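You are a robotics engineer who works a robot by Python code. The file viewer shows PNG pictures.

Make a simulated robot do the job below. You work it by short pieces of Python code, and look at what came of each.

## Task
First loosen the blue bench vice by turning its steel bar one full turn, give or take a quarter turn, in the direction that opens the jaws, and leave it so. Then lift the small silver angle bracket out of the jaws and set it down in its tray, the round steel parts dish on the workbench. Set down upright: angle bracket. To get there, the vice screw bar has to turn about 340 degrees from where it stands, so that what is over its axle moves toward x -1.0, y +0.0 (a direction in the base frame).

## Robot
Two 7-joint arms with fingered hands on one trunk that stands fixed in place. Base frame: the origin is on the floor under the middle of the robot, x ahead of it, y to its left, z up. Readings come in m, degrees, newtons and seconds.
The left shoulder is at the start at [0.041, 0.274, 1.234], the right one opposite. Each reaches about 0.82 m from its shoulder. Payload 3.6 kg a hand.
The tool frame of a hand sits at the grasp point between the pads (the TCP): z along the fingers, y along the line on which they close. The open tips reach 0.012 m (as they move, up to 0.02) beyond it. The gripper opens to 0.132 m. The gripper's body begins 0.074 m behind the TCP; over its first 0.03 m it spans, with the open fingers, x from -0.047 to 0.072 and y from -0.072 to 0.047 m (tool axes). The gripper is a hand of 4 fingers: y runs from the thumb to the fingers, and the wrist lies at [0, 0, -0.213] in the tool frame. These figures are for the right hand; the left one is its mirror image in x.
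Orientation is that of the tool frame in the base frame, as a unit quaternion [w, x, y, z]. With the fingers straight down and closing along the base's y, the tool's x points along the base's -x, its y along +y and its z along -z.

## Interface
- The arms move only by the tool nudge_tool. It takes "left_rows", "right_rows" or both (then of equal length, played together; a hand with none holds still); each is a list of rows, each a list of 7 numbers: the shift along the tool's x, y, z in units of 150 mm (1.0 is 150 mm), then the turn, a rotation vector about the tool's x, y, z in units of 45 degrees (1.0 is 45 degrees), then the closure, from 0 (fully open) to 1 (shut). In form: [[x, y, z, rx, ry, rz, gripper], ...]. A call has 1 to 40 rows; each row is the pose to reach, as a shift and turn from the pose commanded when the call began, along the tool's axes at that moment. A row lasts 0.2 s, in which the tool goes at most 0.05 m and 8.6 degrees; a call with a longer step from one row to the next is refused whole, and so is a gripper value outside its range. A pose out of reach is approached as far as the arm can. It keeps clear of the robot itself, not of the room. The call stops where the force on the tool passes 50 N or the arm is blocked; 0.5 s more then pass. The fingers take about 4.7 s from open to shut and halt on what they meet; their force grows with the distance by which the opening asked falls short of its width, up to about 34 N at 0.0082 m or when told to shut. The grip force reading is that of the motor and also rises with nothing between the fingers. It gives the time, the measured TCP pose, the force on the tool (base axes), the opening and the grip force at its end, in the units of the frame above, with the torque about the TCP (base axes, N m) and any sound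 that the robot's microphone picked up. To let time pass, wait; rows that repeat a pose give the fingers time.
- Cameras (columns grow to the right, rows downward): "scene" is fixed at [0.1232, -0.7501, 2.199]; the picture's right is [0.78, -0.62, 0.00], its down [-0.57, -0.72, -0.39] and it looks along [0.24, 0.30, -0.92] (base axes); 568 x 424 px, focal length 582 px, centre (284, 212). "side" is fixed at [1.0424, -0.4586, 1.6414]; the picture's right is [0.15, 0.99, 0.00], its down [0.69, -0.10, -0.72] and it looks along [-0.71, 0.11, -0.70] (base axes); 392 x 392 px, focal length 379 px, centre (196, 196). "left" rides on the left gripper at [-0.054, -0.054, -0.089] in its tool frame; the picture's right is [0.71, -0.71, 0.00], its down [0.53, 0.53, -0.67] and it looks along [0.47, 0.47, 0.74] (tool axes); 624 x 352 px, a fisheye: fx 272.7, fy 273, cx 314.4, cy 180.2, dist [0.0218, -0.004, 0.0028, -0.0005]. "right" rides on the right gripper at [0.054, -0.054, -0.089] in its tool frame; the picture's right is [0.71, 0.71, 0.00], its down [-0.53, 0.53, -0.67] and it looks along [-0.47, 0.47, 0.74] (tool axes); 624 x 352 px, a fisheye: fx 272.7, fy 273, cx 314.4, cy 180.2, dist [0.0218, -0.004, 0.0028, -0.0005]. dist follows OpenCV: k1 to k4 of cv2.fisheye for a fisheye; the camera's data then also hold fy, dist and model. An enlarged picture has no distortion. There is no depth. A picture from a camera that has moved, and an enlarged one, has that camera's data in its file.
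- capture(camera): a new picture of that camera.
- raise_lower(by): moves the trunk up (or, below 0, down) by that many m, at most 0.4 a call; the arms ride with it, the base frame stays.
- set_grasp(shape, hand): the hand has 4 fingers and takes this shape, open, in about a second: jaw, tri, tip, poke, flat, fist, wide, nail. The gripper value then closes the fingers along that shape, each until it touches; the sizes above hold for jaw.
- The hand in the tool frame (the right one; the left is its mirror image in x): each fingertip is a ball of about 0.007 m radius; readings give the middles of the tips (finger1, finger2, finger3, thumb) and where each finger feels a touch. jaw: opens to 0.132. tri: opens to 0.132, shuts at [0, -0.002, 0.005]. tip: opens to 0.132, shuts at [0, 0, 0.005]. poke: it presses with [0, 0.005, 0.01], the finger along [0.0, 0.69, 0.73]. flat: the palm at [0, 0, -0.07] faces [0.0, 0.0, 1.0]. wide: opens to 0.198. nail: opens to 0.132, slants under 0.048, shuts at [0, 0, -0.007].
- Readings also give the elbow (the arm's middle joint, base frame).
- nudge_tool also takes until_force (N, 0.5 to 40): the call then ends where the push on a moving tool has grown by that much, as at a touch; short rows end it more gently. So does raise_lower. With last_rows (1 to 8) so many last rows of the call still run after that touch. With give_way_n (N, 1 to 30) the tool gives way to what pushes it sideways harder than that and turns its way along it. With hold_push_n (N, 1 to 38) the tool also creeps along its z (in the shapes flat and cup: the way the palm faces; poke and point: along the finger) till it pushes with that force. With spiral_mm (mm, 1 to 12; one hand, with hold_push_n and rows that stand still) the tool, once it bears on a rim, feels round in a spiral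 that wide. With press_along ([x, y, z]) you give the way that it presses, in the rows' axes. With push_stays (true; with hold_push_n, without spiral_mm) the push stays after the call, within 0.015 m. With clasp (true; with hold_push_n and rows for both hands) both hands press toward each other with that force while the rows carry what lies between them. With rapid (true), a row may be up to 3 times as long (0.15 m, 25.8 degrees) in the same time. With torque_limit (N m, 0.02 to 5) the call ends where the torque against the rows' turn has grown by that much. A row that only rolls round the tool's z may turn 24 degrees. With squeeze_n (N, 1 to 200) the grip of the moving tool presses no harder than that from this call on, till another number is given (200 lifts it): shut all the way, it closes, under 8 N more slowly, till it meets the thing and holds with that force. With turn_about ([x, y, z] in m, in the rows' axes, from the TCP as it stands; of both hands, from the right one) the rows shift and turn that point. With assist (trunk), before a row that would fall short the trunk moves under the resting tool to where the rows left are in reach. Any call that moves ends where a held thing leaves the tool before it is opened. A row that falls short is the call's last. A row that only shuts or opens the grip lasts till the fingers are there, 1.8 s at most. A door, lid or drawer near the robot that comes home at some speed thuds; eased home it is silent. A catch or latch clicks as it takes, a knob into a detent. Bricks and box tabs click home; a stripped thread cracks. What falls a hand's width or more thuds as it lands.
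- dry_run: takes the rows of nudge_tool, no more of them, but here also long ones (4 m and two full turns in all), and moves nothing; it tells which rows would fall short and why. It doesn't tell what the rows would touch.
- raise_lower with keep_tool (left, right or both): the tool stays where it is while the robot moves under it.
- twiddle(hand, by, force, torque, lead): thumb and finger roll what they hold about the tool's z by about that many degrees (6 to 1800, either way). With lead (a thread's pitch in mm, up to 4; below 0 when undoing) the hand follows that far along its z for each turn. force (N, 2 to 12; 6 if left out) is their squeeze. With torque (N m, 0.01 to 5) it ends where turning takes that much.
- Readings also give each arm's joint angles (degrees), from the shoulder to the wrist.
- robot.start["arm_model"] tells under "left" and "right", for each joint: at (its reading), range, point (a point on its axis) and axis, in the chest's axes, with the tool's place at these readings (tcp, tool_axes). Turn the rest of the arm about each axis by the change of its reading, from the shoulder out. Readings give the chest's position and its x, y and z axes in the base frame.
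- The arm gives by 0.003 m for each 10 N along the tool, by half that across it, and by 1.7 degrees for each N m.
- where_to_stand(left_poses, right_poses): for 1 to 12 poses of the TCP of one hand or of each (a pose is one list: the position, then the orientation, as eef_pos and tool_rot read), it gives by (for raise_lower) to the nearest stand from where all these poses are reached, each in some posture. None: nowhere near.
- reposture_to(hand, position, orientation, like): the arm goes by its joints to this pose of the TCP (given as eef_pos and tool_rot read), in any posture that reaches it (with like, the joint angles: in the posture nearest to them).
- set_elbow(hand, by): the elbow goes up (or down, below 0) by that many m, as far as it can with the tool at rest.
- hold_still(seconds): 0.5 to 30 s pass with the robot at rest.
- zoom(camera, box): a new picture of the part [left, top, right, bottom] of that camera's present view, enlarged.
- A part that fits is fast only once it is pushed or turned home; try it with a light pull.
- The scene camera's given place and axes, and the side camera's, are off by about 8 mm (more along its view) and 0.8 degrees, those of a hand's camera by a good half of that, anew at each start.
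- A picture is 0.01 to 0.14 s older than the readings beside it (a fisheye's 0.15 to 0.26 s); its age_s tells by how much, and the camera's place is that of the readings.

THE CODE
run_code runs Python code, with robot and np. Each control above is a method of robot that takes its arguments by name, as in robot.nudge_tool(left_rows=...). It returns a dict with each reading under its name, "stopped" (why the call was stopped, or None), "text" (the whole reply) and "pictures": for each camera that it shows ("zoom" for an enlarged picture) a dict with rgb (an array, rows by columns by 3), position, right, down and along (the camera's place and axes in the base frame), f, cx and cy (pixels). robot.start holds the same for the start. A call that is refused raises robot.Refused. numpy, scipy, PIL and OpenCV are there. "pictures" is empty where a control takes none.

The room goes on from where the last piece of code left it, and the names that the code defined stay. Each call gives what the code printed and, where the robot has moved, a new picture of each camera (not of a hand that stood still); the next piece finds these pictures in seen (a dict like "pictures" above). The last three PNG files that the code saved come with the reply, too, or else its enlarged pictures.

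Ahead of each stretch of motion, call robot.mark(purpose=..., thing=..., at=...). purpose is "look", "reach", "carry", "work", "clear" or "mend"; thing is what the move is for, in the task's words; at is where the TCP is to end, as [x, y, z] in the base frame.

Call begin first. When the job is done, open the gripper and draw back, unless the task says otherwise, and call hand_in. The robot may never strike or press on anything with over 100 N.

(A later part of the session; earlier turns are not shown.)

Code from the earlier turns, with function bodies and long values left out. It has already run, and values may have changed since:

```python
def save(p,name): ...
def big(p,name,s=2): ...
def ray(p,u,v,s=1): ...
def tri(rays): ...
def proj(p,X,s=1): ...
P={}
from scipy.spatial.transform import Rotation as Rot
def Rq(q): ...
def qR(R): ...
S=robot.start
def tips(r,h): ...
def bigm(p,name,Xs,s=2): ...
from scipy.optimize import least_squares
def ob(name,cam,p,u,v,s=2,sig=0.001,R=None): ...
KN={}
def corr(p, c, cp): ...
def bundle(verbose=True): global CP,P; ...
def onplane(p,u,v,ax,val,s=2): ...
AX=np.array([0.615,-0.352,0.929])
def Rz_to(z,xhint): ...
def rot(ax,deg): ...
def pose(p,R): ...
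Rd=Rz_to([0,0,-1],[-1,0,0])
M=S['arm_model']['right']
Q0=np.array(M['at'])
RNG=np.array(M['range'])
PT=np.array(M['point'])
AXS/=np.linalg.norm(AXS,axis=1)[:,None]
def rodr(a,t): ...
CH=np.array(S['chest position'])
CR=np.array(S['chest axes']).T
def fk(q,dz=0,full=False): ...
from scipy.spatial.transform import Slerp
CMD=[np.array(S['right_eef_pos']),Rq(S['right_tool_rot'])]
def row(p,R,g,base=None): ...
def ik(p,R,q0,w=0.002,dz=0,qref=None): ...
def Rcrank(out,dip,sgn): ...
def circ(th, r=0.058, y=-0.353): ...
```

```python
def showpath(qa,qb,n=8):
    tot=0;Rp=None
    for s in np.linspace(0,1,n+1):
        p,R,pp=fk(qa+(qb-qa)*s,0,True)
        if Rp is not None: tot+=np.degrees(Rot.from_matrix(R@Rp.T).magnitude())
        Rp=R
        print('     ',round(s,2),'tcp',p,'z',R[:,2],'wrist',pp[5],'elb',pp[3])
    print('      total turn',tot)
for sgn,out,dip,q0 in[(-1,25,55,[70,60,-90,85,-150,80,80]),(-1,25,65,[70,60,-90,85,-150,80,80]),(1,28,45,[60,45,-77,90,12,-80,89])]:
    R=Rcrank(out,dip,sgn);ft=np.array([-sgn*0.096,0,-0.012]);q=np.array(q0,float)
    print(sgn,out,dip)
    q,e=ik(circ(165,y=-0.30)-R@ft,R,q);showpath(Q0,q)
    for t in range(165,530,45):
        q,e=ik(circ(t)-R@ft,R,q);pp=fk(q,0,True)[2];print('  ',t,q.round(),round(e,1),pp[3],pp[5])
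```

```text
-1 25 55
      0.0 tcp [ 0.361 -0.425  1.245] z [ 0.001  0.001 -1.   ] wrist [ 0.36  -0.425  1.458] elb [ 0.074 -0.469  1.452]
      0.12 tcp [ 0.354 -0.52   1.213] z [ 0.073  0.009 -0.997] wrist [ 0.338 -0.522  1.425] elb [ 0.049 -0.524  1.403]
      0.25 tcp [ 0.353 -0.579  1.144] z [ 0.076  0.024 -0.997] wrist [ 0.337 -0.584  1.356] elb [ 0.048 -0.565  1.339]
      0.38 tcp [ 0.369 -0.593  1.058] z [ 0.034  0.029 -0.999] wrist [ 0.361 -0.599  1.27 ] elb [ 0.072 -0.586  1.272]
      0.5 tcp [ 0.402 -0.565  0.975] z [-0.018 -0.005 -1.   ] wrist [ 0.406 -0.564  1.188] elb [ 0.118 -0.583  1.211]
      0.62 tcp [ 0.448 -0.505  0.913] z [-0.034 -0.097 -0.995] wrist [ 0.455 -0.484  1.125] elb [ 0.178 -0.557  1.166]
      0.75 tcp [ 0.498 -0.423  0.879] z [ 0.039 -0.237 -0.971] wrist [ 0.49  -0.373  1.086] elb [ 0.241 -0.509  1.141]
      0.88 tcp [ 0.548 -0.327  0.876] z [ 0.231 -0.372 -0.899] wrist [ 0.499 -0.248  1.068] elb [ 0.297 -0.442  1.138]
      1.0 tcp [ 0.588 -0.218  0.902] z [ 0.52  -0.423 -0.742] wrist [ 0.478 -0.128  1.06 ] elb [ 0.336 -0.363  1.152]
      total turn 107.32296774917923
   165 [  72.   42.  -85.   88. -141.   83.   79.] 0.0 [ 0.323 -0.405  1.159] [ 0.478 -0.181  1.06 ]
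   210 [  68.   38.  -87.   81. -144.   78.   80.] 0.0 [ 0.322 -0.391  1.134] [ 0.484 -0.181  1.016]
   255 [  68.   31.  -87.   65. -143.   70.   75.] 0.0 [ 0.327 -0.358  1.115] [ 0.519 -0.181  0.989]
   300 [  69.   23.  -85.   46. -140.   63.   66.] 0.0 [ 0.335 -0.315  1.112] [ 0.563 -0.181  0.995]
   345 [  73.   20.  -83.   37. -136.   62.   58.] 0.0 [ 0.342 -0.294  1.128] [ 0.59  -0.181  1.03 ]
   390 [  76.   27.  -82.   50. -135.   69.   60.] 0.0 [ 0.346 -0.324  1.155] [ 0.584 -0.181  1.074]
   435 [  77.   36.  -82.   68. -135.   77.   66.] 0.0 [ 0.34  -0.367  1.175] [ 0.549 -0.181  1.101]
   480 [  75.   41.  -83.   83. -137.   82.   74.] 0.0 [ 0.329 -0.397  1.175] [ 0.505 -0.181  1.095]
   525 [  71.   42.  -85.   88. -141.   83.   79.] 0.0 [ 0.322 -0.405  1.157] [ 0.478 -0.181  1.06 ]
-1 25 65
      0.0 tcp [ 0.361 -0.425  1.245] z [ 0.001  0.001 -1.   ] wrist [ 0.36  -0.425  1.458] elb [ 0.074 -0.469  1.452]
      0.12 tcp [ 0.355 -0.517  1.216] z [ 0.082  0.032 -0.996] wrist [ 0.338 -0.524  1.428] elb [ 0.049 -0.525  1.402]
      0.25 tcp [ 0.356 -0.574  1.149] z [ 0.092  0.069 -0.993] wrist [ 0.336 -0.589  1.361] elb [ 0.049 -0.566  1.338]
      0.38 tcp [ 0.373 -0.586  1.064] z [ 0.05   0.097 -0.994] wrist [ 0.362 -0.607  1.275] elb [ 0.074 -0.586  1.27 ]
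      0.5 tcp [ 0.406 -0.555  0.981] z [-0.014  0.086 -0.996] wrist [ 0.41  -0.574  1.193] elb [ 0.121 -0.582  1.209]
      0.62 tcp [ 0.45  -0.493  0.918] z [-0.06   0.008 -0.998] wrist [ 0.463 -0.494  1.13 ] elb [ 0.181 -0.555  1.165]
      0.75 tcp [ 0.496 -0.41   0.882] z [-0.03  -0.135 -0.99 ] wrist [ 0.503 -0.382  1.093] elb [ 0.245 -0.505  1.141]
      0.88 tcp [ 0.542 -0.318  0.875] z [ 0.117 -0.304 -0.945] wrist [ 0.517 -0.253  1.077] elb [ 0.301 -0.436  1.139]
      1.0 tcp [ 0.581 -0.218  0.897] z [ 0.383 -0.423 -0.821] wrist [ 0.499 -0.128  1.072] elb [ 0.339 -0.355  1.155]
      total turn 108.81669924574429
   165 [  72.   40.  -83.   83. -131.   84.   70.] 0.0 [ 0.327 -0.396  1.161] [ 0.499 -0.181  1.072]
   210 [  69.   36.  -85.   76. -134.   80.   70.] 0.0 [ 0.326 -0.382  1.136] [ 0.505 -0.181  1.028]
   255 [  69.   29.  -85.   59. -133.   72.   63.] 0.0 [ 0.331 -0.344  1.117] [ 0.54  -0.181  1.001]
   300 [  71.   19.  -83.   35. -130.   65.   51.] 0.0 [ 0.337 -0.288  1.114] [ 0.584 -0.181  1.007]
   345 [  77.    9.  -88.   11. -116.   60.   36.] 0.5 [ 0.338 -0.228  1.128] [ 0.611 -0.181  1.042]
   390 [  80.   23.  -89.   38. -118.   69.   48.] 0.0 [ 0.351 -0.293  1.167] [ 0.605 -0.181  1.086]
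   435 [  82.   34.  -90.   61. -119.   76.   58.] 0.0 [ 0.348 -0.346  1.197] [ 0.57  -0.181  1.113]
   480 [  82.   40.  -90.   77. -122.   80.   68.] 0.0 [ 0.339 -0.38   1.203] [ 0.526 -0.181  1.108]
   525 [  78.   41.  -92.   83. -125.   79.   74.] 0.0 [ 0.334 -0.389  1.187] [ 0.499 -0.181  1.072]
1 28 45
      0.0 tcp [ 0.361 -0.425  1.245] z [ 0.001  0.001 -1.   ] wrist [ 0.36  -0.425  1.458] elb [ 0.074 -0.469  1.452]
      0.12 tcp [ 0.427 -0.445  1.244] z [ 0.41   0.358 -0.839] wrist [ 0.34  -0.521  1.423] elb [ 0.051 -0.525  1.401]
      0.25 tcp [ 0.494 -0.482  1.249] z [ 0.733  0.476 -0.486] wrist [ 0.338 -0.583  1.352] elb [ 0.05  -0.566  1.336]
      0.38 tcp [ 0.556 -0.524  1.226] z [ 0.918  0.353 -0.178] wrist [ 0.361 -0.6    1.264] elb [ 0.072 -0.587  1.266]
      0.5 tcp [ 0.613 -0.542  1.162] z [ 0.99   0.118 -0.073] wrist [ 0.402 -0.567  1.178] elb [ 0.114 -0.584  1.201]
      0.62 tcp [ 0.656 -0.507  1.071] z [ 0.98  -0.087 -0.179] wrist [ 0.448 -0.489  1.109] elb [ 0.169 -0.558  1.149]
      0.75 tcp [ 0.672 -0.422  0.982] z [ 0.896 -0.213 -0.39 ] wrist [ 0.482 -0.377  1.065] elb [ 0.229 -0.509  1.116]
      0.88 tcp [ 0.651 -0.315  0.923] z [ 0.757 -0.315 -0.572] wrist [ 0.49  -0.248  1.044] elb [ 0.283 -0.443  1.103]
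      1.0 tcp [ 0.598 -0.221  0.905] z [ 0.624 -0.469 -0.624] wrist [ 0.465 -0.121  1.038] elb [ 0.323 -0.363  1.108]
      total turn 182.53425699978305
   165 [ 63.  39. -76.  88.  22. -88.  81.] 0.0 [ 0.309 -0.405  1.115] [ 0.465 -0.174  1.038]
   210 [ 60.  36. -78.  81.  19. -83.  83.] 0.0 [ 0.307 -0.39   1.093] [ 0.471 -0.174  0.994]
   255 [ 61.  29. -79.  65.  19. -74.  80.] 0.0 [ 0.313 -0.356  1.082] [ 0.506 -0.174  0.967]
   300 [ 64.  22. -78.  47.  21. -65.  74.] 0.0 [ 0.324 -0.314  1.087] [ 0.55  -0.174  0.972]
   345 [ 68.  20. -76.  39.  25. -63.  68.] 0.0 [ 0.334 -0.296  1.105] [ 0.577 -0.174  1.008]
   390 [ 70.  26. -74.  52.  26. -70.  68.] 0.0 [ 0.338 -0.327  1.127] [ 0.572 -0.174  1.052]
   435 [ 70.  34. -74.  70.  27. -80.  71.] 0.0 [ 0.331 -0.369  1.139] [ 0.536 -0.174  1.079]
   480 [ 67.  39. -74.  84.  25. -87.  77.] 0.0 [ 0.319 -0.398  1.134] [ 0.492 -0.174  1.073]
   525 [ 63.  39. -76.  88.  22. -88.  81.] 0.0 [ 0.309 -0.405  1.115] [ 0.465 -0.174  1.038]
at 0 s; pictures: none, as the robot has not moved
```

```python
robot.mark(purpose='reach',thing='vice screw bar',at=[0.59,-0.27,0.90])
cur=robot.set_grasp(shape='tip',hand='right');print(cur['text'])
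Rc=Rcrank(25,52,-1)
for f,pm in[(0.55,[0.47,-0.34,1.13]),(0.7,[0.49,-0.31,1.12])]:
    Rm=Slerp([0,1],Rot.from_matrix([CMD[1],Rc]))(f).as_matrix()
    qm,e=ik(np.array(pm),Rm,np.array([72,62,-80,90,-105,85,70.]));print(qm,e);showpath(Q0,qm)
t2b=robot.zoom(camera='side',box=[105,40,215,150])['pictures']['zoom'];bigm(corr(t2b,'side',CP),'a.png',tips(cur,'right'))
t1b=robot.zoom(camera='scene',box=[220,155,355,256])['pictures']['zoom'];bigm(corr(t1b,'scene',CP),'b.png',tips(cur,'right'))
```

```text
clock: 0.9
left_eef_pos: [0.4152, -0.0455, 1.2381]
left_tool_rot: [-0.001, 0.0, 1.0, 0.0]
left_wrist_force: [-0.5, 0.1, 0.6]
left_ft_torque: [0.03, 0.02, 0.0]
left_grip_width: 0.1318
left_finger_force: 0.0
left_shape: jaw
left_fingertips: [[-0.0732, 0.0001, 0.0044], [0.0006, 0.0739, 0.0046], [0.0728, -0.0004, 0.0057], [0.0, -0.0728, 0.0047]]
left_joint angles: [118.1, 19.7, -69.6, 64.6, -66.3, 103.1, -15.7]
left_elbow: [0.3144, 0.2132, 1.3773]
right_eef_pos: [0.3612, -0.4244, 1.2438]
right_tool_rot: [-0.001, 0.0, 1.0, 0.002]
right_wrist_force: [-0.6, 0.5, 1.0]
right_ft_torque: [0.03, -0.02, 0.0]
right_grip_width: 0.1319
right_finger_force: 0.1
right_shape: tip
right_fingertips: [[0.0955, 0.0, -0.0077], [-0.0003, 0.072, 0.0048], [-0.0951, 0.0001, -0.0079], [0.0007, -0.0724, 0.0044]]
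right_joint angles: [-6.9, 142.3, 13.7, 95.7, -38.1, 86.6, 102.4]
right_elbow: [0.0757, -0.4684, 1.4518]
trunk travel left (down, up): [-0.482, 0.193]
chest position: [0.0037, 0.0002, 1.2043]
chest axes: [[0.9999, 0.0, -0.014], [0.0, 1.0, 0.0001], [0.014, -0.0001, 0.9999]]
[ 89.72   70.784 -70.361 111.088 -98.4   103.928 103.665] 7.795082615483418e-05
      0.0 tcp [ 0.361 -0.425  1.245] z [ 0.001  0.001 -1.   ] wrist [ 0.36  -0.425  1.458] elb [ 0.074 -0.469  1.452]
      0.12 tcp [ 0.34  -0.479  1.237] z [ 0.043  0.012 -0.999] wrist [ 0.331 -0.482  1.45 ] elb [ 0.044 -0.507  1.423]
      0.25 tcp [ 0.33  -0.512  1.21 ] z [ 0.054  0.037 -0.998] wrist [ 0.319 -0.52   1.423] elb [ 0.032 -0.54   1.384]
      0.38 tcp [ 0.335 -0.521  1.174] z [ 0.044  0.057 -0.997] wrist [ 0.325 -0.534  1.387] elb [ 0.041 -0.564  1.343]
      0.5 tcp [ 0.353 -0.509  1.14 ] z [ 0.024  0.053 -0.998] wrist [ 0.348 -0.521  1.353] elb [ 0.068 -0.578  1.306]
      0.62 tcp [ 0.381 -0.48   1.116] z [ 0.013  0.008 -1.   ] wrist [ 0.378 -0.481  1.329] elb [ 0.11  -0.578  1.28 ]
      0.75 tcp [ 0.413 -0.438  1.105] z [ 0.034 -0.085 -0.996] wrist [ 0.406 -0.42   1.317] elb [ 0.159 -0.564  1.269]
      0.88 tcp [ 0.444 -0.39   1.11 ] z [ 0.108 -0.216 -0.971] wrist [ 0.421 -0.344  1.317] elb [ 0.209 -0.537  1.276]
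      1.0 tcp [ 0.47 -0.34  1.13] z [ 0.241 -0.363 -0.9  ] wrist [ 0.419 -0.263  1.322] elb [ 0.252 -0.498  1.299]
      total turn 63.149981554220716
[  90.075   64.574  -72.543  111.851 -106.514  104.062   97.343] 7.199444727727262e-05
      0.0 tcp [ 0.361 -0.425  1.245] z [ 0.001  0.001 -1.   ] wrist [ 0.36  -0.425  1.458] elb [ 0.074 -0.469  1.452]
      0.12 tcp [ 0.34  -0.484  1.233] z [ 0.041  0.008 -0.999] wrist [ 0.332 -0.485  1.446] elb [ 0.044 -0.51   1.42 ]
      0.25 tcp [ 0.331 -0.518  1.201] z [ 0.048  0.028 -0.998] wrist [ 0.321 -0.524  1.413] elb [ 0.035 -0.545  1.377]
      0.38 tcp [ 0.339 -0.526  1.159] z [ 0.034  0.042 -0.999] wrist [ 0.332 -0.535  1.372] elb [ 0.047 -0.569  1.332]
      0.5 tcp [ 0.361 -0.509  1.122] z [ 0.016  0.026 -1.   ] wrist [ 0.358 -0.515  1.334] elb [ 0.079 -0.58   1.293]
      0.62 tcp [ 0.394 -0.474  1.096] z [ 0.016 -0.035 -0.999] wrist [ 0.391 -0.466  1.309] elb [ 0.126 -0.576  1.266]
      0.75 tcp [ 0.43  -0.425  1.087] z [ 0.06  -0.142 -0.988] wrist [ 0.417 -0.395  1.297] elb [ 0.18  -0.557  1.257]
      0.88 tcp [ 0.463 -0.369  1.095] z [ 0.169 -0.278 -0.945] wrist [ 0.427 -0.31   1.297] elb [ 0.233 -0.522  1.266]
      1.0 tcp [ 0.49 -0.31  1.12] z [ 0.344 -0.412 -0.844] wrist [ 0.417 -0.222  1.3  ] elb [ 0.276 -0.475  1.292]
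      total turn 73.95296936391199
a.png 0 368 272
a.png 1 649 450
a.png 2 426 621
a.png 3 140 491
b.png 0 192 705
b.png 1 355 214
b.png 2 914 177
b.png 3 777 715
at 1 s; pictures: scene, side, a.png, b.png
```

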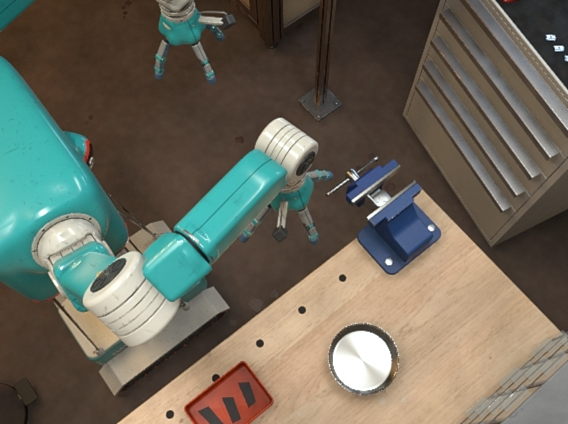

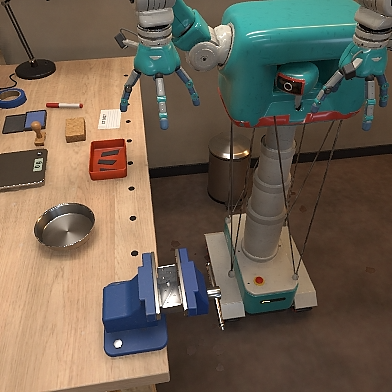

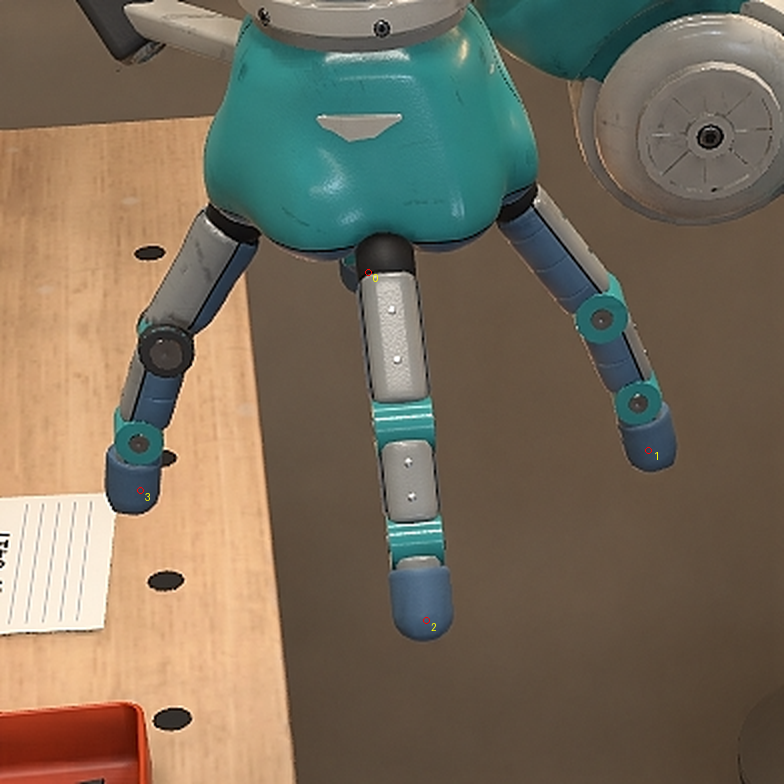

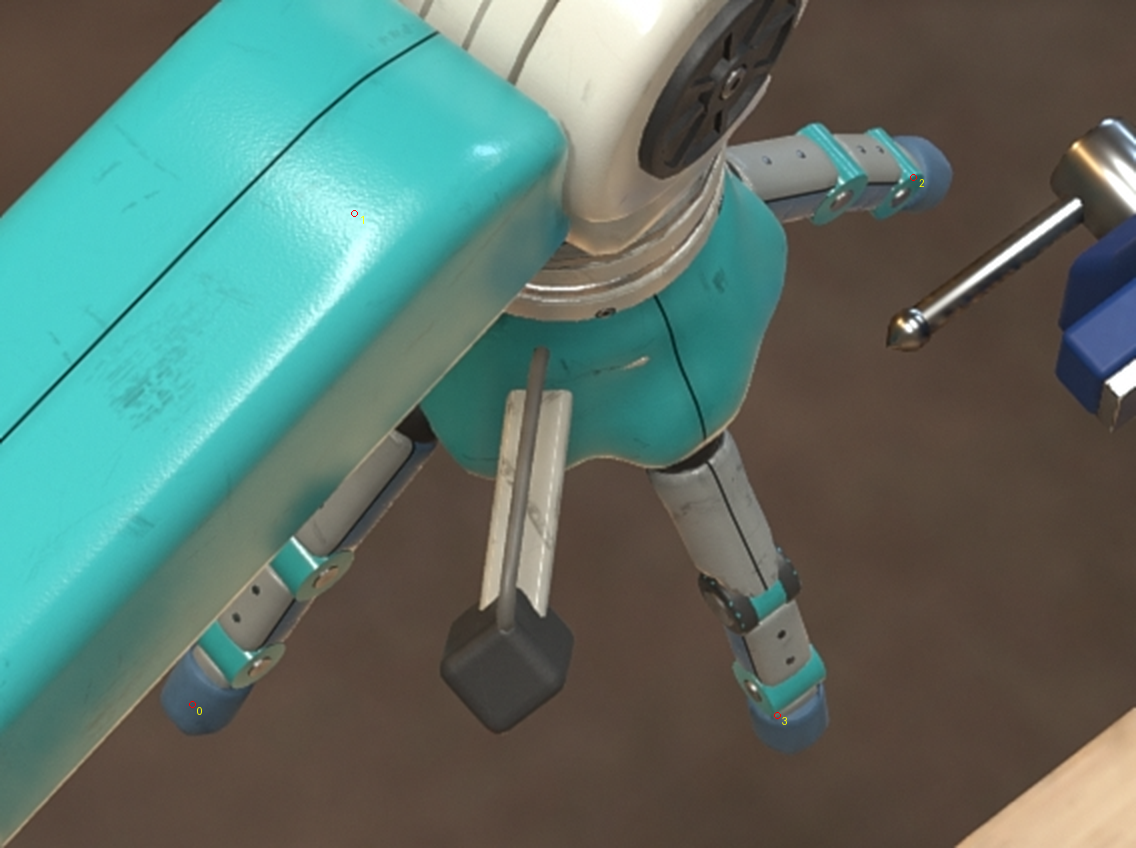

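```python
Rc=Rcrank(27,50,-1);FT=np.array([0.0955,0,-0.0077])
pm=np.array([0.51,-0.32,1.12]);Rm=Slerp([0,1],Rot.from_matrix([CMD[1],Rc]))(0.6).as_matrix()
qm,e=ik(pm,Rm,np.array([72,62,-85,90,-105,85,70.]));print(qm,e);showpath(Q0,qm)
def brief(r):
    print('t',r['clock'],'stop',r['stopped'],'pos',r['right_eef_pos'],'F',r['right_wrist_force'],'T',r['right_ft_torque'],'w',r['right_grip_width'],'ff',r['right_finger_force']);print('  q',r['right_joint angles'],'elb',r['right_elbow'],'tips',r['right_fingertips'],'chest',r['chest position'])
    for k in r:
        if 'touch' in k or 'sound' in k or 'mean' in k: print('  ',k,r[k])
    print('  ',r['text'].splitlines()[-1])
lo=min(fk(Q0+(qm-Q0)*s)[0][2] for s in np.linspace(0,1,20))
if lo>1.07 and e<1:
    cur=robot.reposture_to(hand='right',position=[float(a) for a in pm],orientation=qR(Rm),like=[float(a) for a in qm]);brief(cur)
    CMD=[pm,Rm]
```

```text
[  92.018   63.307  -75.341  103.666 -103.71   102.221  100.504] 6.761989931624679e-05
      0.0 tcp [ 0.361 -0.425  1.245] z [ 0.001  0.001 -1.   ] wrist [ 0.36  -0.425  1.458] elb [ 0.074 -0.469  1.452]
      0.12 tcp [ 0.343 -0.487  1.236] z [ 0.056  0.019 -0.998] wrist [ 0.331 -0.491  1.449] elb [ 0.044 -0.511  1.419]
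      0.25 tcp [ 0.336 -0.524  1.204] z [ 0.072  0.051 -0.996] wrist [ 0.321 -0.535  1.416] elb [ 0.035 -0.546  1.376]
      0.38 tcp [ 0.346 -0.534  1.162] z [ 0.06   0.077 -0.995] wrist [ 0.333 -0.55   1.374] elb [ 0.048 -0.57   1.33 ]
      0.5 tcp [ 0.371 -0.518  1.123] z [ 0.034  0.073 -0.997] wrist [ 0.364 -0.533  1.335] elb [ 0.082 -0.58   1.29 ]
      0.62 tcp [ 0.406 -0.482  1.096] z [ 0.017  0.02  -1.   ] wrist [ 0.403 -0.486  1.308] elb [ 0.131 -0.575  1.265]
      0.75 tcp [ 0.444 -0.433  1.085] z [ 0.039 -0.09  -0.995] wrist [ 0.436 -0.414  1.297] elb [ 0.186 -0.554  1.257]
      0.88 tcp [ 0.48  -0.377  1.094] z [ 0.124 -0.242 -0.962] wrist [ 0.454 -0.326  1.299] elb [ 0.239 -0.517  1.269]
      1.0 tcp [ 0.51 -0.32  1.12] z [ 0.281 -0.407 -0.869] wrist [ 0.45  -0.233  1.305] elb [ 0.28  -0.468  1.298]
      total turn 71.25219137287998
t 5.5 stop None pos [0.5094, -0.3196, 1.1201] F [0.3, 0.3, 0.4] T [0.0, -0.02, 0.0] w 0.1316 ff 0.1
  q [91.3, 63.3, -74.0, 104.0, -104.0, 103.0, 100.7] elb [0.2785, -0.4683, 1.2951] tips [[0.0956, -0.0001, -0.01], [-0.0003, 0.072, 0.0048], [-0.0962, 0.0002, -0.01], [0.0007, -0.0724, 0.0044]] chest [0.0039, 0.0003, 1.2038]
   chest axes: [[0.9999, -0.0001, -0.0142], [0.0001, 1.0, 0.0], [0.0142, 0.0, 0.9999]]
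at 6 s; pictures: scene, right, side
```

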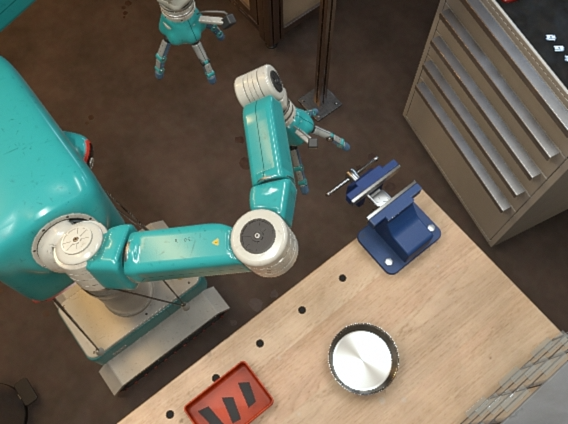

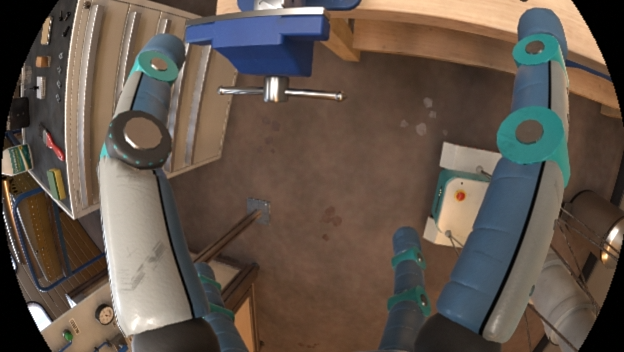

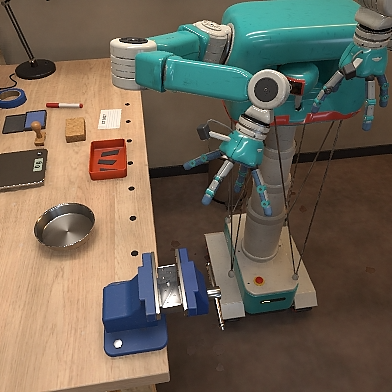

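```python
u1=robot.zoom(camera='right',box=[180,0,360,180])['pictures']['zoom'];bigm(corr(u1,'right',CP),'a.png',[P[k] for k in('ball_far','ball_near','mj_far_in','mj_near_in')])
u2=robot.zoom(camera='side',box=[175,135,285,245])['pictures']['zoom'];bigm(corr(u2,'side',CP),'b.png',tips(cur,'right'))
u3=robot.zoom(camera='right',box=[230,80,490,340])['pictures']['zoom'];bigm(corr(u3,'right',CP),'c.png',[P[k] for k in('pl0','pl1','pl2','btn')])
```

```text
a.png 0 400 719
a.png 1 1085 772
a.png 2 91 188
a.png 3 988 166
b.png 0 89 228
b.png 1 442 392
b.png 2 661 555
b.png 3 219 471
c.png 0 205 539
c.png 1 202 628
c.png 2 115 523
c.png 3 975 519
at 6 s; pictures: a.png, b.png, c.png
```

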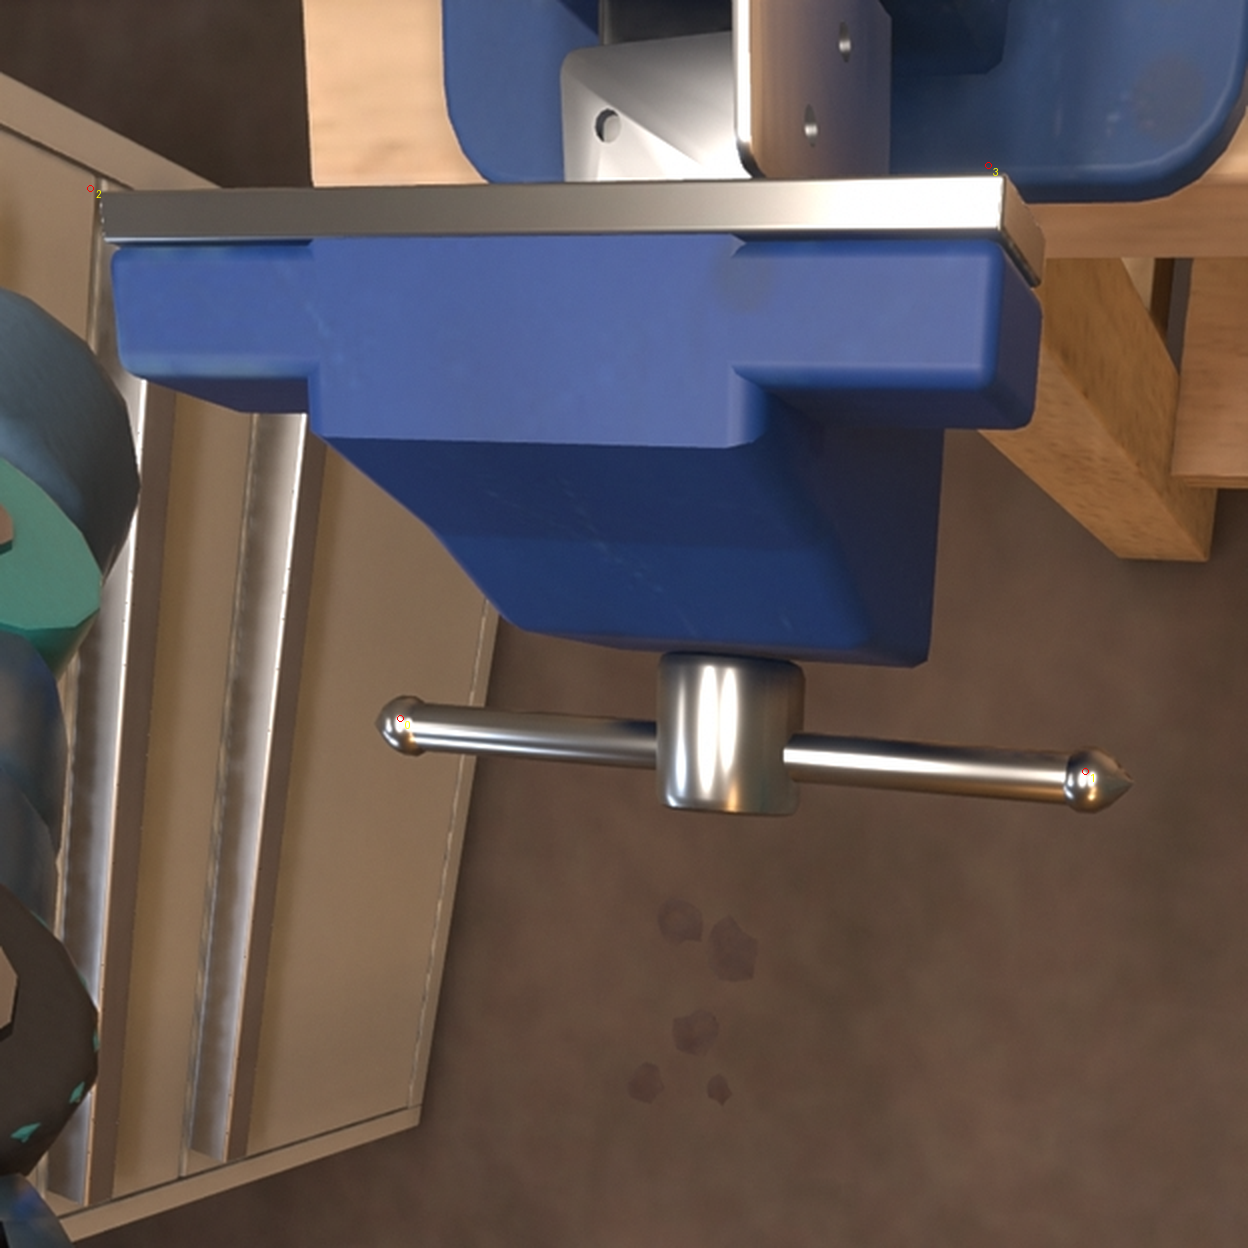

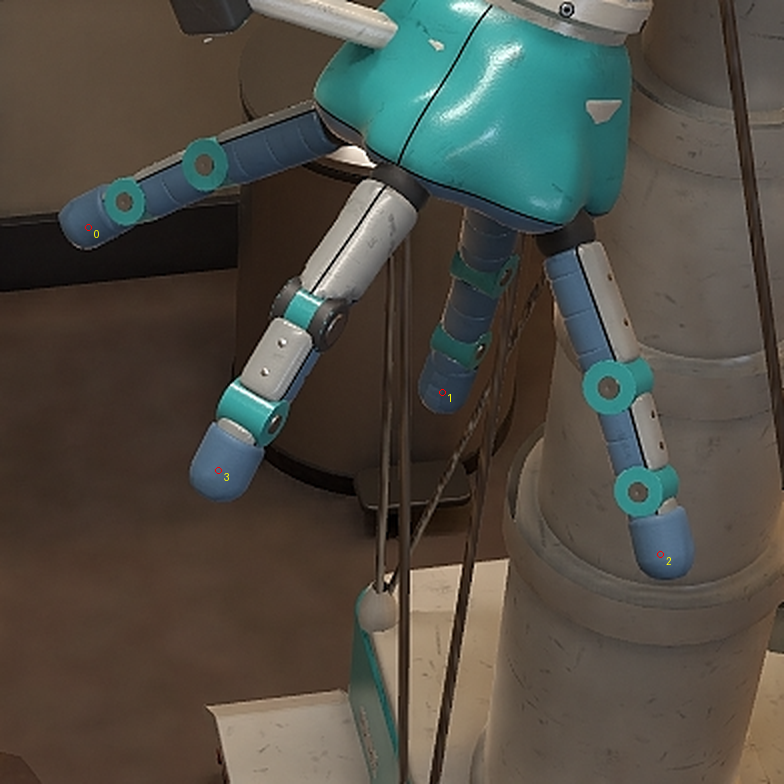

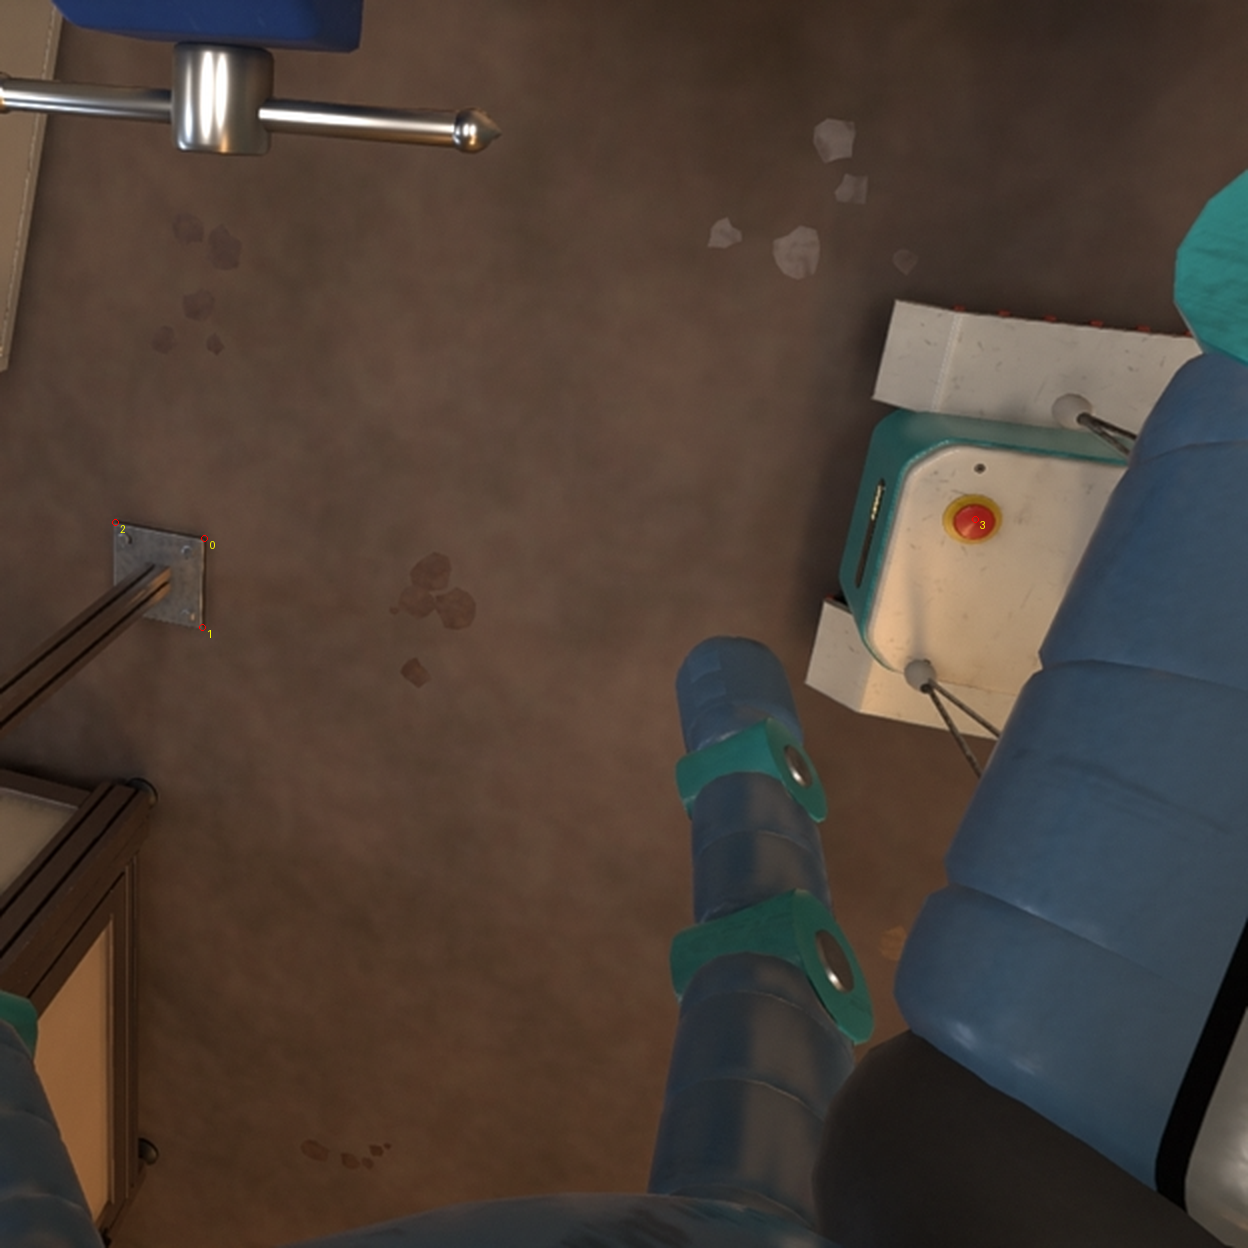

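```python
np.set_printoptions(precision=4,suppress=True,linewidth=150)
for n,u,v in[('ball_far',407,725),('ball_near',1092,781),('mj_far_in',100,193),('mj_near_in',1003,176),('hole_low',845,42),('hole_mid',811,126),('holeB2',608,126)]: ob(n,'right',u1,u,v,sig=0.002)
for n,u,v in[('pl0',204,539),('pl1',202,628),('pl2',114,523),('btn',974,521),('scr1',980,468)]: ob(n,'right',u3,u,v,sig=0.002)
T=tips(cur,'right')
for i,uv in enumerate([(86,224),(441,391),(664,553),(219,474)]):
    KN['rb%d'%i]=T[i];ob('rb%d'%i,'side',u2,*uv,sig=0.002)
bundle()
U1=corr(u1,'right',CP);hz=(P['ball_far'][2]+P['ball_near'][2])/2
for uv in[(660,660),(800,665),(665,805),(795,815),(900,738),(900,790),(1090,748),(1090,814),(1132,783)]: print(uv,onplane(U1,*uv,2,hz))
for uv in[(515,627),(865,648),(925,665)]: print(uv,onplane(U1,*uv,2,0.945),onplane(U1,*uv,2,0.91))
for uv in[(325,437),(745,445),(130,372),(990,388)]: print(uv,onplane(U1,*uv,2,1.005))
```

```text
cost 17.898670970133885 208 93
[[-0.011  -0.0141  0.0033 -0.0055 -0.0053  0.0149]
 [ 0.0045  0.0005  0.006   0.0035 -0.0013  0.0017]
 [-0.0054  0.0019 -0.0012 -0.0012 -0.0033  0.0066]
 [-0.      0.     -0.     -0.      0.      0.    ]]
ball_far [ 0.69   -0.3516  0.9269] [0.001  0.0006 0.0011]
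ball_near [ 0.5385 -0.3521  0.9281] [0.0007 0.0005 0.0012]
btn [ 0.1725 -0.0526  0.2459] [0.0019 0.0031 0.0074]
dish [ 0.3558 -0.6898  0.893 ] [0.0016 0.0014 0.0022]
fj_far_in [ 0.6861 -0.4701  1.0055] [0.0012 0.0009 0.001 ]
fj_near_in [ 0.544  -0.4707  1.0055] [0.0009 0.0006 0.0009]
h0 [ 0.4442 -0.5218  0.8816] [0.0009 0.0008 0.0016]
h1 [ 0.3242 -0.5215  0.8816] [0.0013 0.0012 0.0016]
h2 [ 0.2042 -0.5219  0.8816] [0.0014 0.0014 0.0016]
holeB1 [ 0.6179 -0.4387  0.9465] [0.0012 0.0009 0.0019]
holeB2 [ 0.6324 -0.4539  0.9458] [0.001  0.0006 0.0011]
hole_low [ 0.5825 -0.4567  0.9644] [0.0009 0.0006 0.001 ]
hole_mid [ 0.5817 -0.4405  0.979 ] [0.0008 0.0006 0.001 ]
hole_top [ 0.5829 -0.4565  0.9926] [0.0009 0.0006 0.001 ]
mj_far_in [ 0.6855 -0.4246  1.0055] [0.001  0.0007 0.0009]
mj_near_in [ 0.5441 -0.4252  1.0055] [0.0007 0.0005 0.0009]
pl0 [1.025  0.2213 0.011 ] [0.0029 0.0029 0.003 ]
pl1 [1.0246 0.3597 0.0109] [0.003  0.0033 0.003 ]
pl2 [1.1638 0.2228 0.011 ] [0.0032 0.003  0.003 ]
scr1 [ 0.1778 -0.1002  0.2408] [0.0019 0.0029 0.0075]
scr2 [ 0.0008 -0.0992  0.2367] [0.0033 0.0038 0.0093]
slide_c [ 0.6357 -0.4209  0.942 ] [0.0018 0.0016 0.0038]
top_a [ 0.5817 -0.4299  1.0033] [0.0009 0.0007 0.0011]
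(660, 660) [ 0.63   -0.3681  0.9275]
(800, 665) [ 0.5996 -0.369   0.9275]
(665, 805) [ 0.6283 -0.3399  0.9275]
(795, 815) [ 0.5992 -0.3404  0.9275]
(900, 738) [ 0.5778 -0.3568  0.9275]
(900, 790) [ 0.5771 -0.3471  0.9275]
(1090, 748) [ 0.5397 -0.3577  0.9275]
(1090, 814) [ 0.5384 -0.3457  0.9275]
(1132, 783) [ 0.5309 -0.352   0.9275]
(515, 627) [ 0.6524 -0.3714  0.945 ] [ 0.6737 -0.3738  0.91  ]
(865, 648) [ 0.5801 -0.3717  0.945 ] [ 0.5922 -0.3741  0.91  ]
(925, 665) [ 0.5684 -0.3695  0.945 ] [ 0.579  -0.3716  0.91  ]
(325, 437) [ 0.6482 -0.3927  1.005 ]
(745, 445) [ 0.579  -0.3933  1.005 ]
(130, 372) [ 0.6833 -0.4009  1.005 ]
(990, 388) [ 0.5437 -0.4011  1.005 ]
at 6 s; pictures: none, as the robot has not moved
```

```python
AX=np.array([0.6142,-0.3519,0.9275]);FT=np.array([0.0956,0,-0.010]);RAD=0.057
def ycr(t): return -0.357+0.003*max(0,t-167)/345
def ctcp(t): return circ(t,RAD,ycr(t))-Rc@FT
Rp=rot([1,0,0],-8)@rot([0,1,0],-6)@Rz_to([0,0,-1],[0,-1,0])
for out,dip in[(27,50),(22,50),(22,55)]:
    Rc=Rcrank(out,dip,-1)
    rows=[row(ctcp(t),Rc,0) for t in range(155,520,20)]
    print(out,dip,robot.dry_run(right_rows=rows)['text'])
    rows+=[row(ctcp(512)+[0,0.0,0.10],Rc,0),row([0.575,-0.448,1.06],Rp,0),row([0.583,-0.448,0.99],Rp,0)]
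    print(robot.dry_run(right_rows=rows)['text'])
```

```text
27 50 every row is in reach
right fingertips at the last pose, as now bent (base frame): [[0.562, -0.354, 0.952], [0.544, -0.276, 0.862], [0.618, -0.183, 0.885], [0.655, -0.276, 0.955]]
every row is in reach
right fingertips at the last pose, as now bent (base frame): [[0.582, -0.542, 1.013], [0.512, -0.45, 0.978], [0.582, -0.352, 0.986], [0.656, -0.448, 0.993]]
22 50 every row is in reach
right fingertips at the last pose, as now bent (base frame): [[0.562, -0.354, 0.952], [0.539, -0.271, 0.867], [0.609, -0.176, 0.897], [0.65, -0.271, 0.96]]
every row is in reach
right fingertips at the last pose, as now bent (base frame): [[0.582, -0.542, 1.013], [0.512, -0.45, 0.978], [0.582, -0.352, 0.986], [0.656, -0.448, 0.993]]
22 55 every row is in reach
right fingertips at the last pose, as now bent (base frame): [[0.562, -0.354, 0.952], [0.532, -0.271, 0.87], [0.604, -0.176, 0.893], [0.651, -0.271, 0.953]]
every row is in reach
right fingertips at the last pose, as now bent (base frame): [[0.582, -0.542, 1.013], [0.512, -0.45, 0.978], [0.582, -0.352, 0.986], [0.656, -0.448, 0.993]]
at 6 s; pictures: scene, side
```

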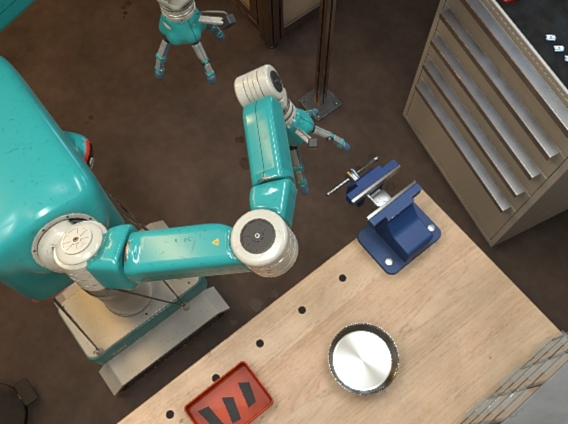

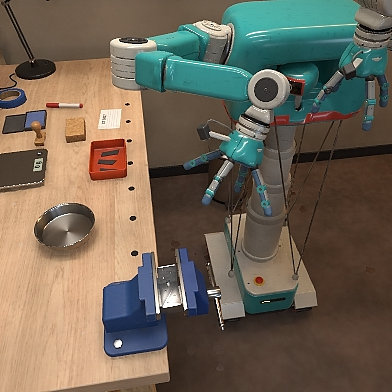

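```python
from scipy.interpolate import PchipInterpolator
def plan(wps,g0,vmax=0.035,wmax=6.5,nmin=3):
    # wps: list of (p,R,g); smooth path from CMD
    ps=np.array([CMD[0]]+[w[0] for w in wps],float);Rs=Rot.from_matrix([CMD[1]]+[w[1] for w in wps]);gs=[g0]+[w[2] for w in wps]
    d=[max(np.linalg.norm(ps[i+1]-ps[i])/vmax,np.degrees((Rs[i+1]*Rs[i].inv()).magnitude())/wmax,1e-3) for i in range(len(wps))]
    s=np.r_[0,np.cumsum(d)];n=max(nmin,int(np.ceil(s[-1]+2)))
    v=np.minimum(1,np.minimum(np.arange(n)+0.7,n-np.arange(n)-0.3)/2.6);u=np.minimum(np.cumsum(v)/v.sum()*s[-1],s[-1])
    f=PchipInterpolator(s,ps);sl=Slerp(s,Rs)
    return [(f(a),sl(a).as_matrix(),float(np.interp(a,s,gs))) for a in u]
def run(path,**kw):
    global cur,CMD
    cur=robot.nudge_tool(right_rows=[row(*w) for w in path],**kw)
    if cur['stopped']: CMD=[np.array(cur['right_eef_pos']),Rq(cur['right_tool_rot'])]
    else: CMD=[np.array(path[-1][0]),path[-1][1]]
    brief(cur);print('  err',np.array(cur['right_eef_pos'])-CMD[0],np.degrees(Rot.from_matrix(Rq(cur['right_tool_rot'])@CMD[1].T).as_rotvec()))
    return cur
def dry(path):
    t=robot.dry_run(right_rows=[row(*w) for w in path])['text'];print(t);return t.startswith('every row')
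Rc=Rcrank(27,50,-1)
path=plan([(ctcp(152)+[-0.002,0.003,0.05],Rc,0),(ctcp(152),Rc,0)],0)
for p,R,g in path: print(p,p+R@FT)
if dry(path):
    robot.mark(purpose='reach',thing='vice screw bar',at=[float(a) for a in ctcp(152)])
    run(path);print(tips(cur,'right')[0])
    v1=robot.zoom(camera='side',box=[170,240,270,340])['pictures']['zoom'];bigm(corr(v1,'side',CP),'a.png',tips(cur,'right')[:1])
    v2=robot.zoom(camera='scene',box=[295,130,415,220])['pictures']['zoom'];bigm(corr(v2,'scene',CP),'b.png',tips(cur,'right')[:1])
```

```text
[ 0.5163 -0.3161  1.1146] [ 0.4472 -0.3802  1.1335]
[ 0.5306 -0.3073  1.1007] [ 0.465  -0.3744  1.1215]
[ 0.5503 -0.2957  1.078 ] [ 0.4902 -0.3669  1.1019]
[ 0.5667 -0.2866  1.0537] [ 0.5125 -0.3611  1.081 ]
[ 0.5798 -0.2798  1.028 ] [ 0.5317 -0.3571  1.0589]
[ 0.5892 -0.2755  1.0011] [ 0.5473 -0.3546  1.0359]
[ 0.5946 -0.2735  0.9733] [ 0.559  -0.3539  1.0121]
[ 0.5967 -0.2739  0.9439] [ 0.5631 -0.3545  0.984 ]
[ 0.5974 -0.2754  0.9229] [ 0.5638 -0.3561  0.963 ]
[ 0.5975 -0.2764  0.9142] [ 0.5639 -0.357   0.9543]
every row is in reach
right fingertips at the last pose, as now bent (base frame): [[0.564, -0.357, 0.954], [0.545, -0.279, 0.865], [0.62, -0.186, 0.888], [0.656, -0.279, 0.958]]
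t 8.5 stop None pos [0.5964, -0.2771, 0.9151] F [0.3, 0.2, -0.3] T [-0.01, 0.03, -0.02] w 0.1316 ff 0.1
  q [78.2, 42.2, -94.4, 88.7, -140.1, 80.9, 87.6] elb [0.3332, -0.3969, 1.1863] tips [[0.0956, -0.0001, -0.01], [-0.0003, 0.072, 0.0048], [-0.0962, 0.0002, -0.01], [0.0007, -0.0724, 0.0044]] chest [0.0045, 0.0008, 1.203]
   chest axes: [[0.9999, -0.0001, -0.0147], [0.0001, 1.0, 0.0001], [0.0147, -0.0001, 0.9999]]
  err [-0.0011 -0.0007  0.0009] [-0.3727  0.1396 -0.0856]
[ 0.5628 -0.3574  0.9558]
a.png 0 299 205
b.png 0 410 519
at 8 s; pictures: scene, right, side, a.png, b.png
```

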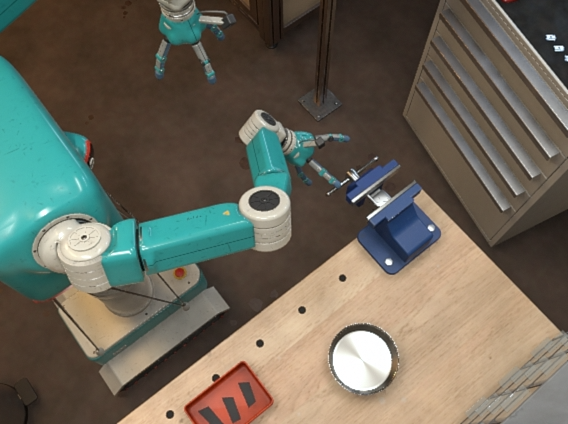

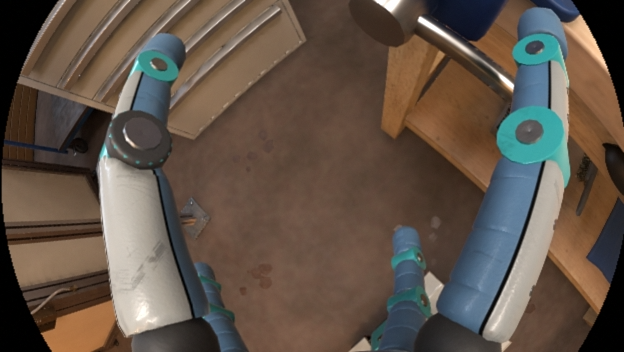

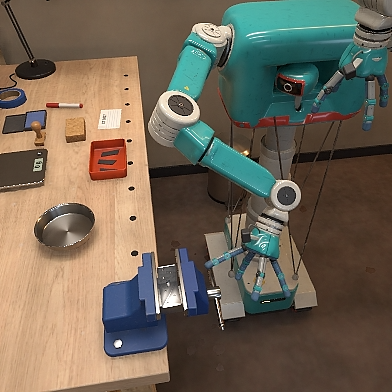

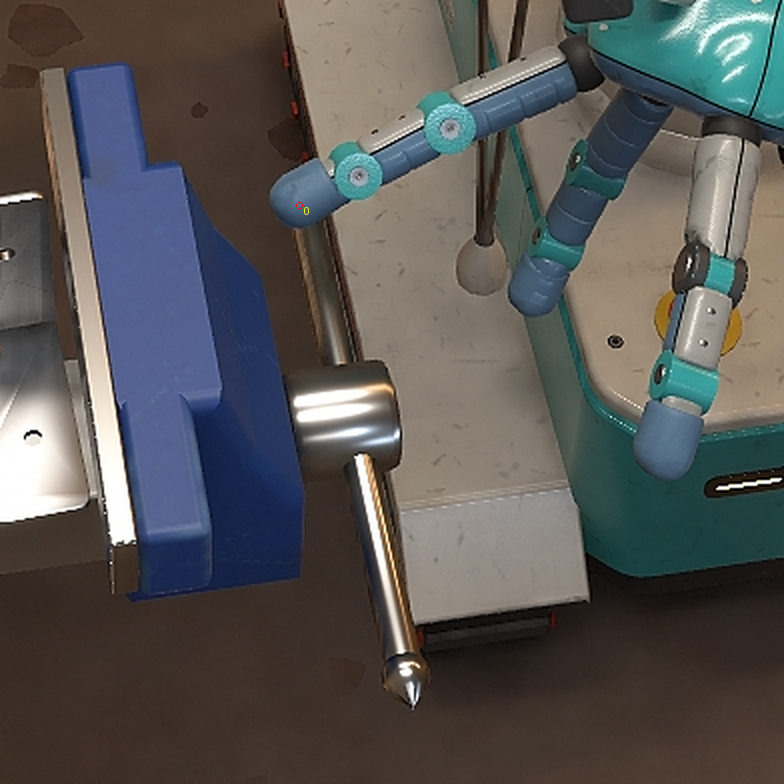

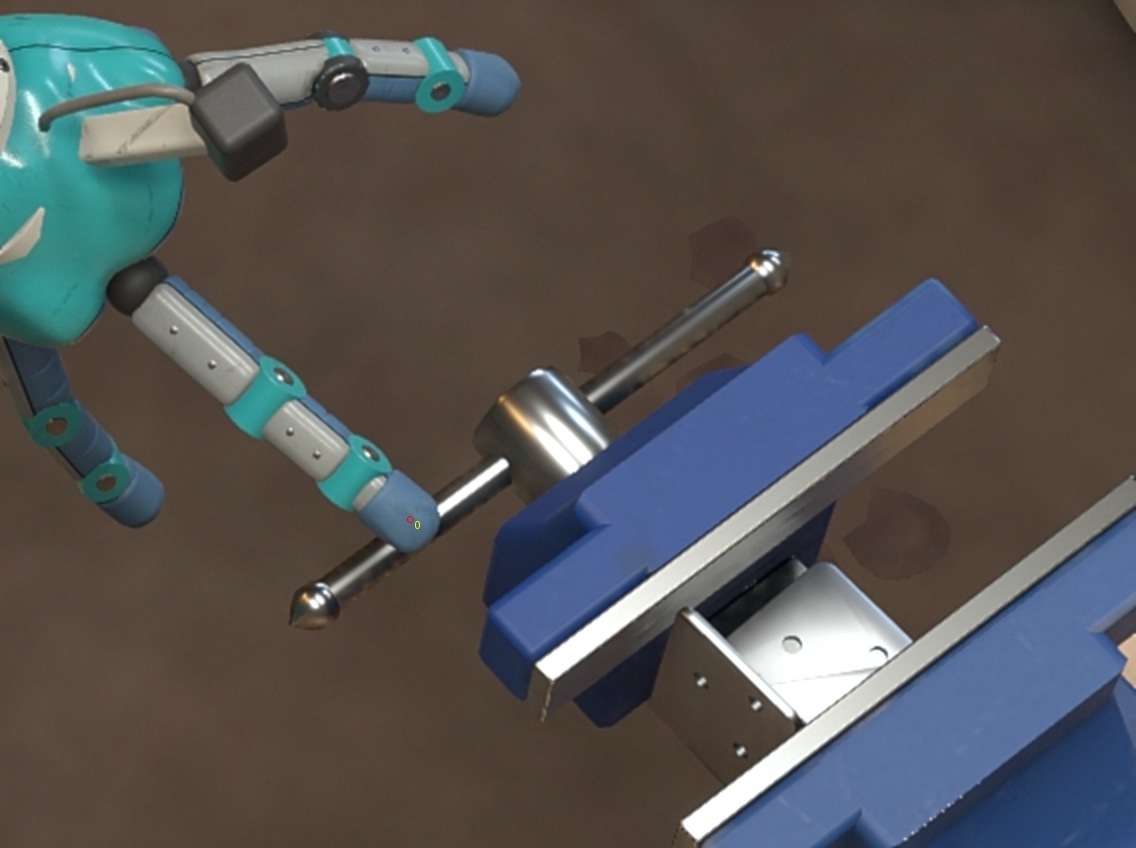

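```python
robot.mark(purpose='work',thing='vice screw bar',at=[float(a) for a in ctcp(230)])
run([(ctcp(t),Rc,0) for t in np.linspace(152,230,14)[1:]],until_force=25)
def look():
    global v1,v2
    T=tips(cur,'right')[0];d=T-AX;print('tip',T,'ang',np.degrees(np.arctan2(d[2],d[0]))%360,'r',np.hypot(d[0],d[2]))
    v1=corr(robot.zoom(camera='side',box=[150,240,260,350])['pictures']['zoom'],'side',CP);bigm(v1,'a.png',[T])
    v2=corr(robot.zoom(camera='scene',box=[300,135,420,225])['pictures']['zoom'],'scene',CP);bigm(v2,'b.png',[T])
look()
```

```text
t 12.1 stop None pos [0.6111, -0.2749, 0.8439] F [-2.1, -2.4, 0.8] T [-0.06, 0.0, -0.08] w 0.1316 ff 0.1
  q [71.9, 34.6, -96.1, 75.4, -144.8, 74.2, 88.1] elb [0.3297, -0.3669, 1.1395] tips [[0.0923, -0.0002, -0.0064], [-0.0003, 0.072, 0.0048], [-0.0962, 0.0002, -0.01], [0.0007, -0.0724, 0.0044]] chest [0.0042, 0.0007, 1.203]
   right_touch [[0.0893, -0.002, -0.0037], None, None, None]
   chest axes: [[0.9999, 0.0, -0.0145], [0.0, 1.0, 0.0002], [0.0145, -0.0002, 0.9999]]
  err [-0.0001  0.0009  0.0001] [-0.2962  0.0144 -0.1215]
tip [ 0.5805 -0.354   0.8809] ang 234.1136853061463 r 0.05750095911207327
a.png 0 431 368
b.png 0 386 546
at 12 s; pictures: scene, right, side, a.png, b.png
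```

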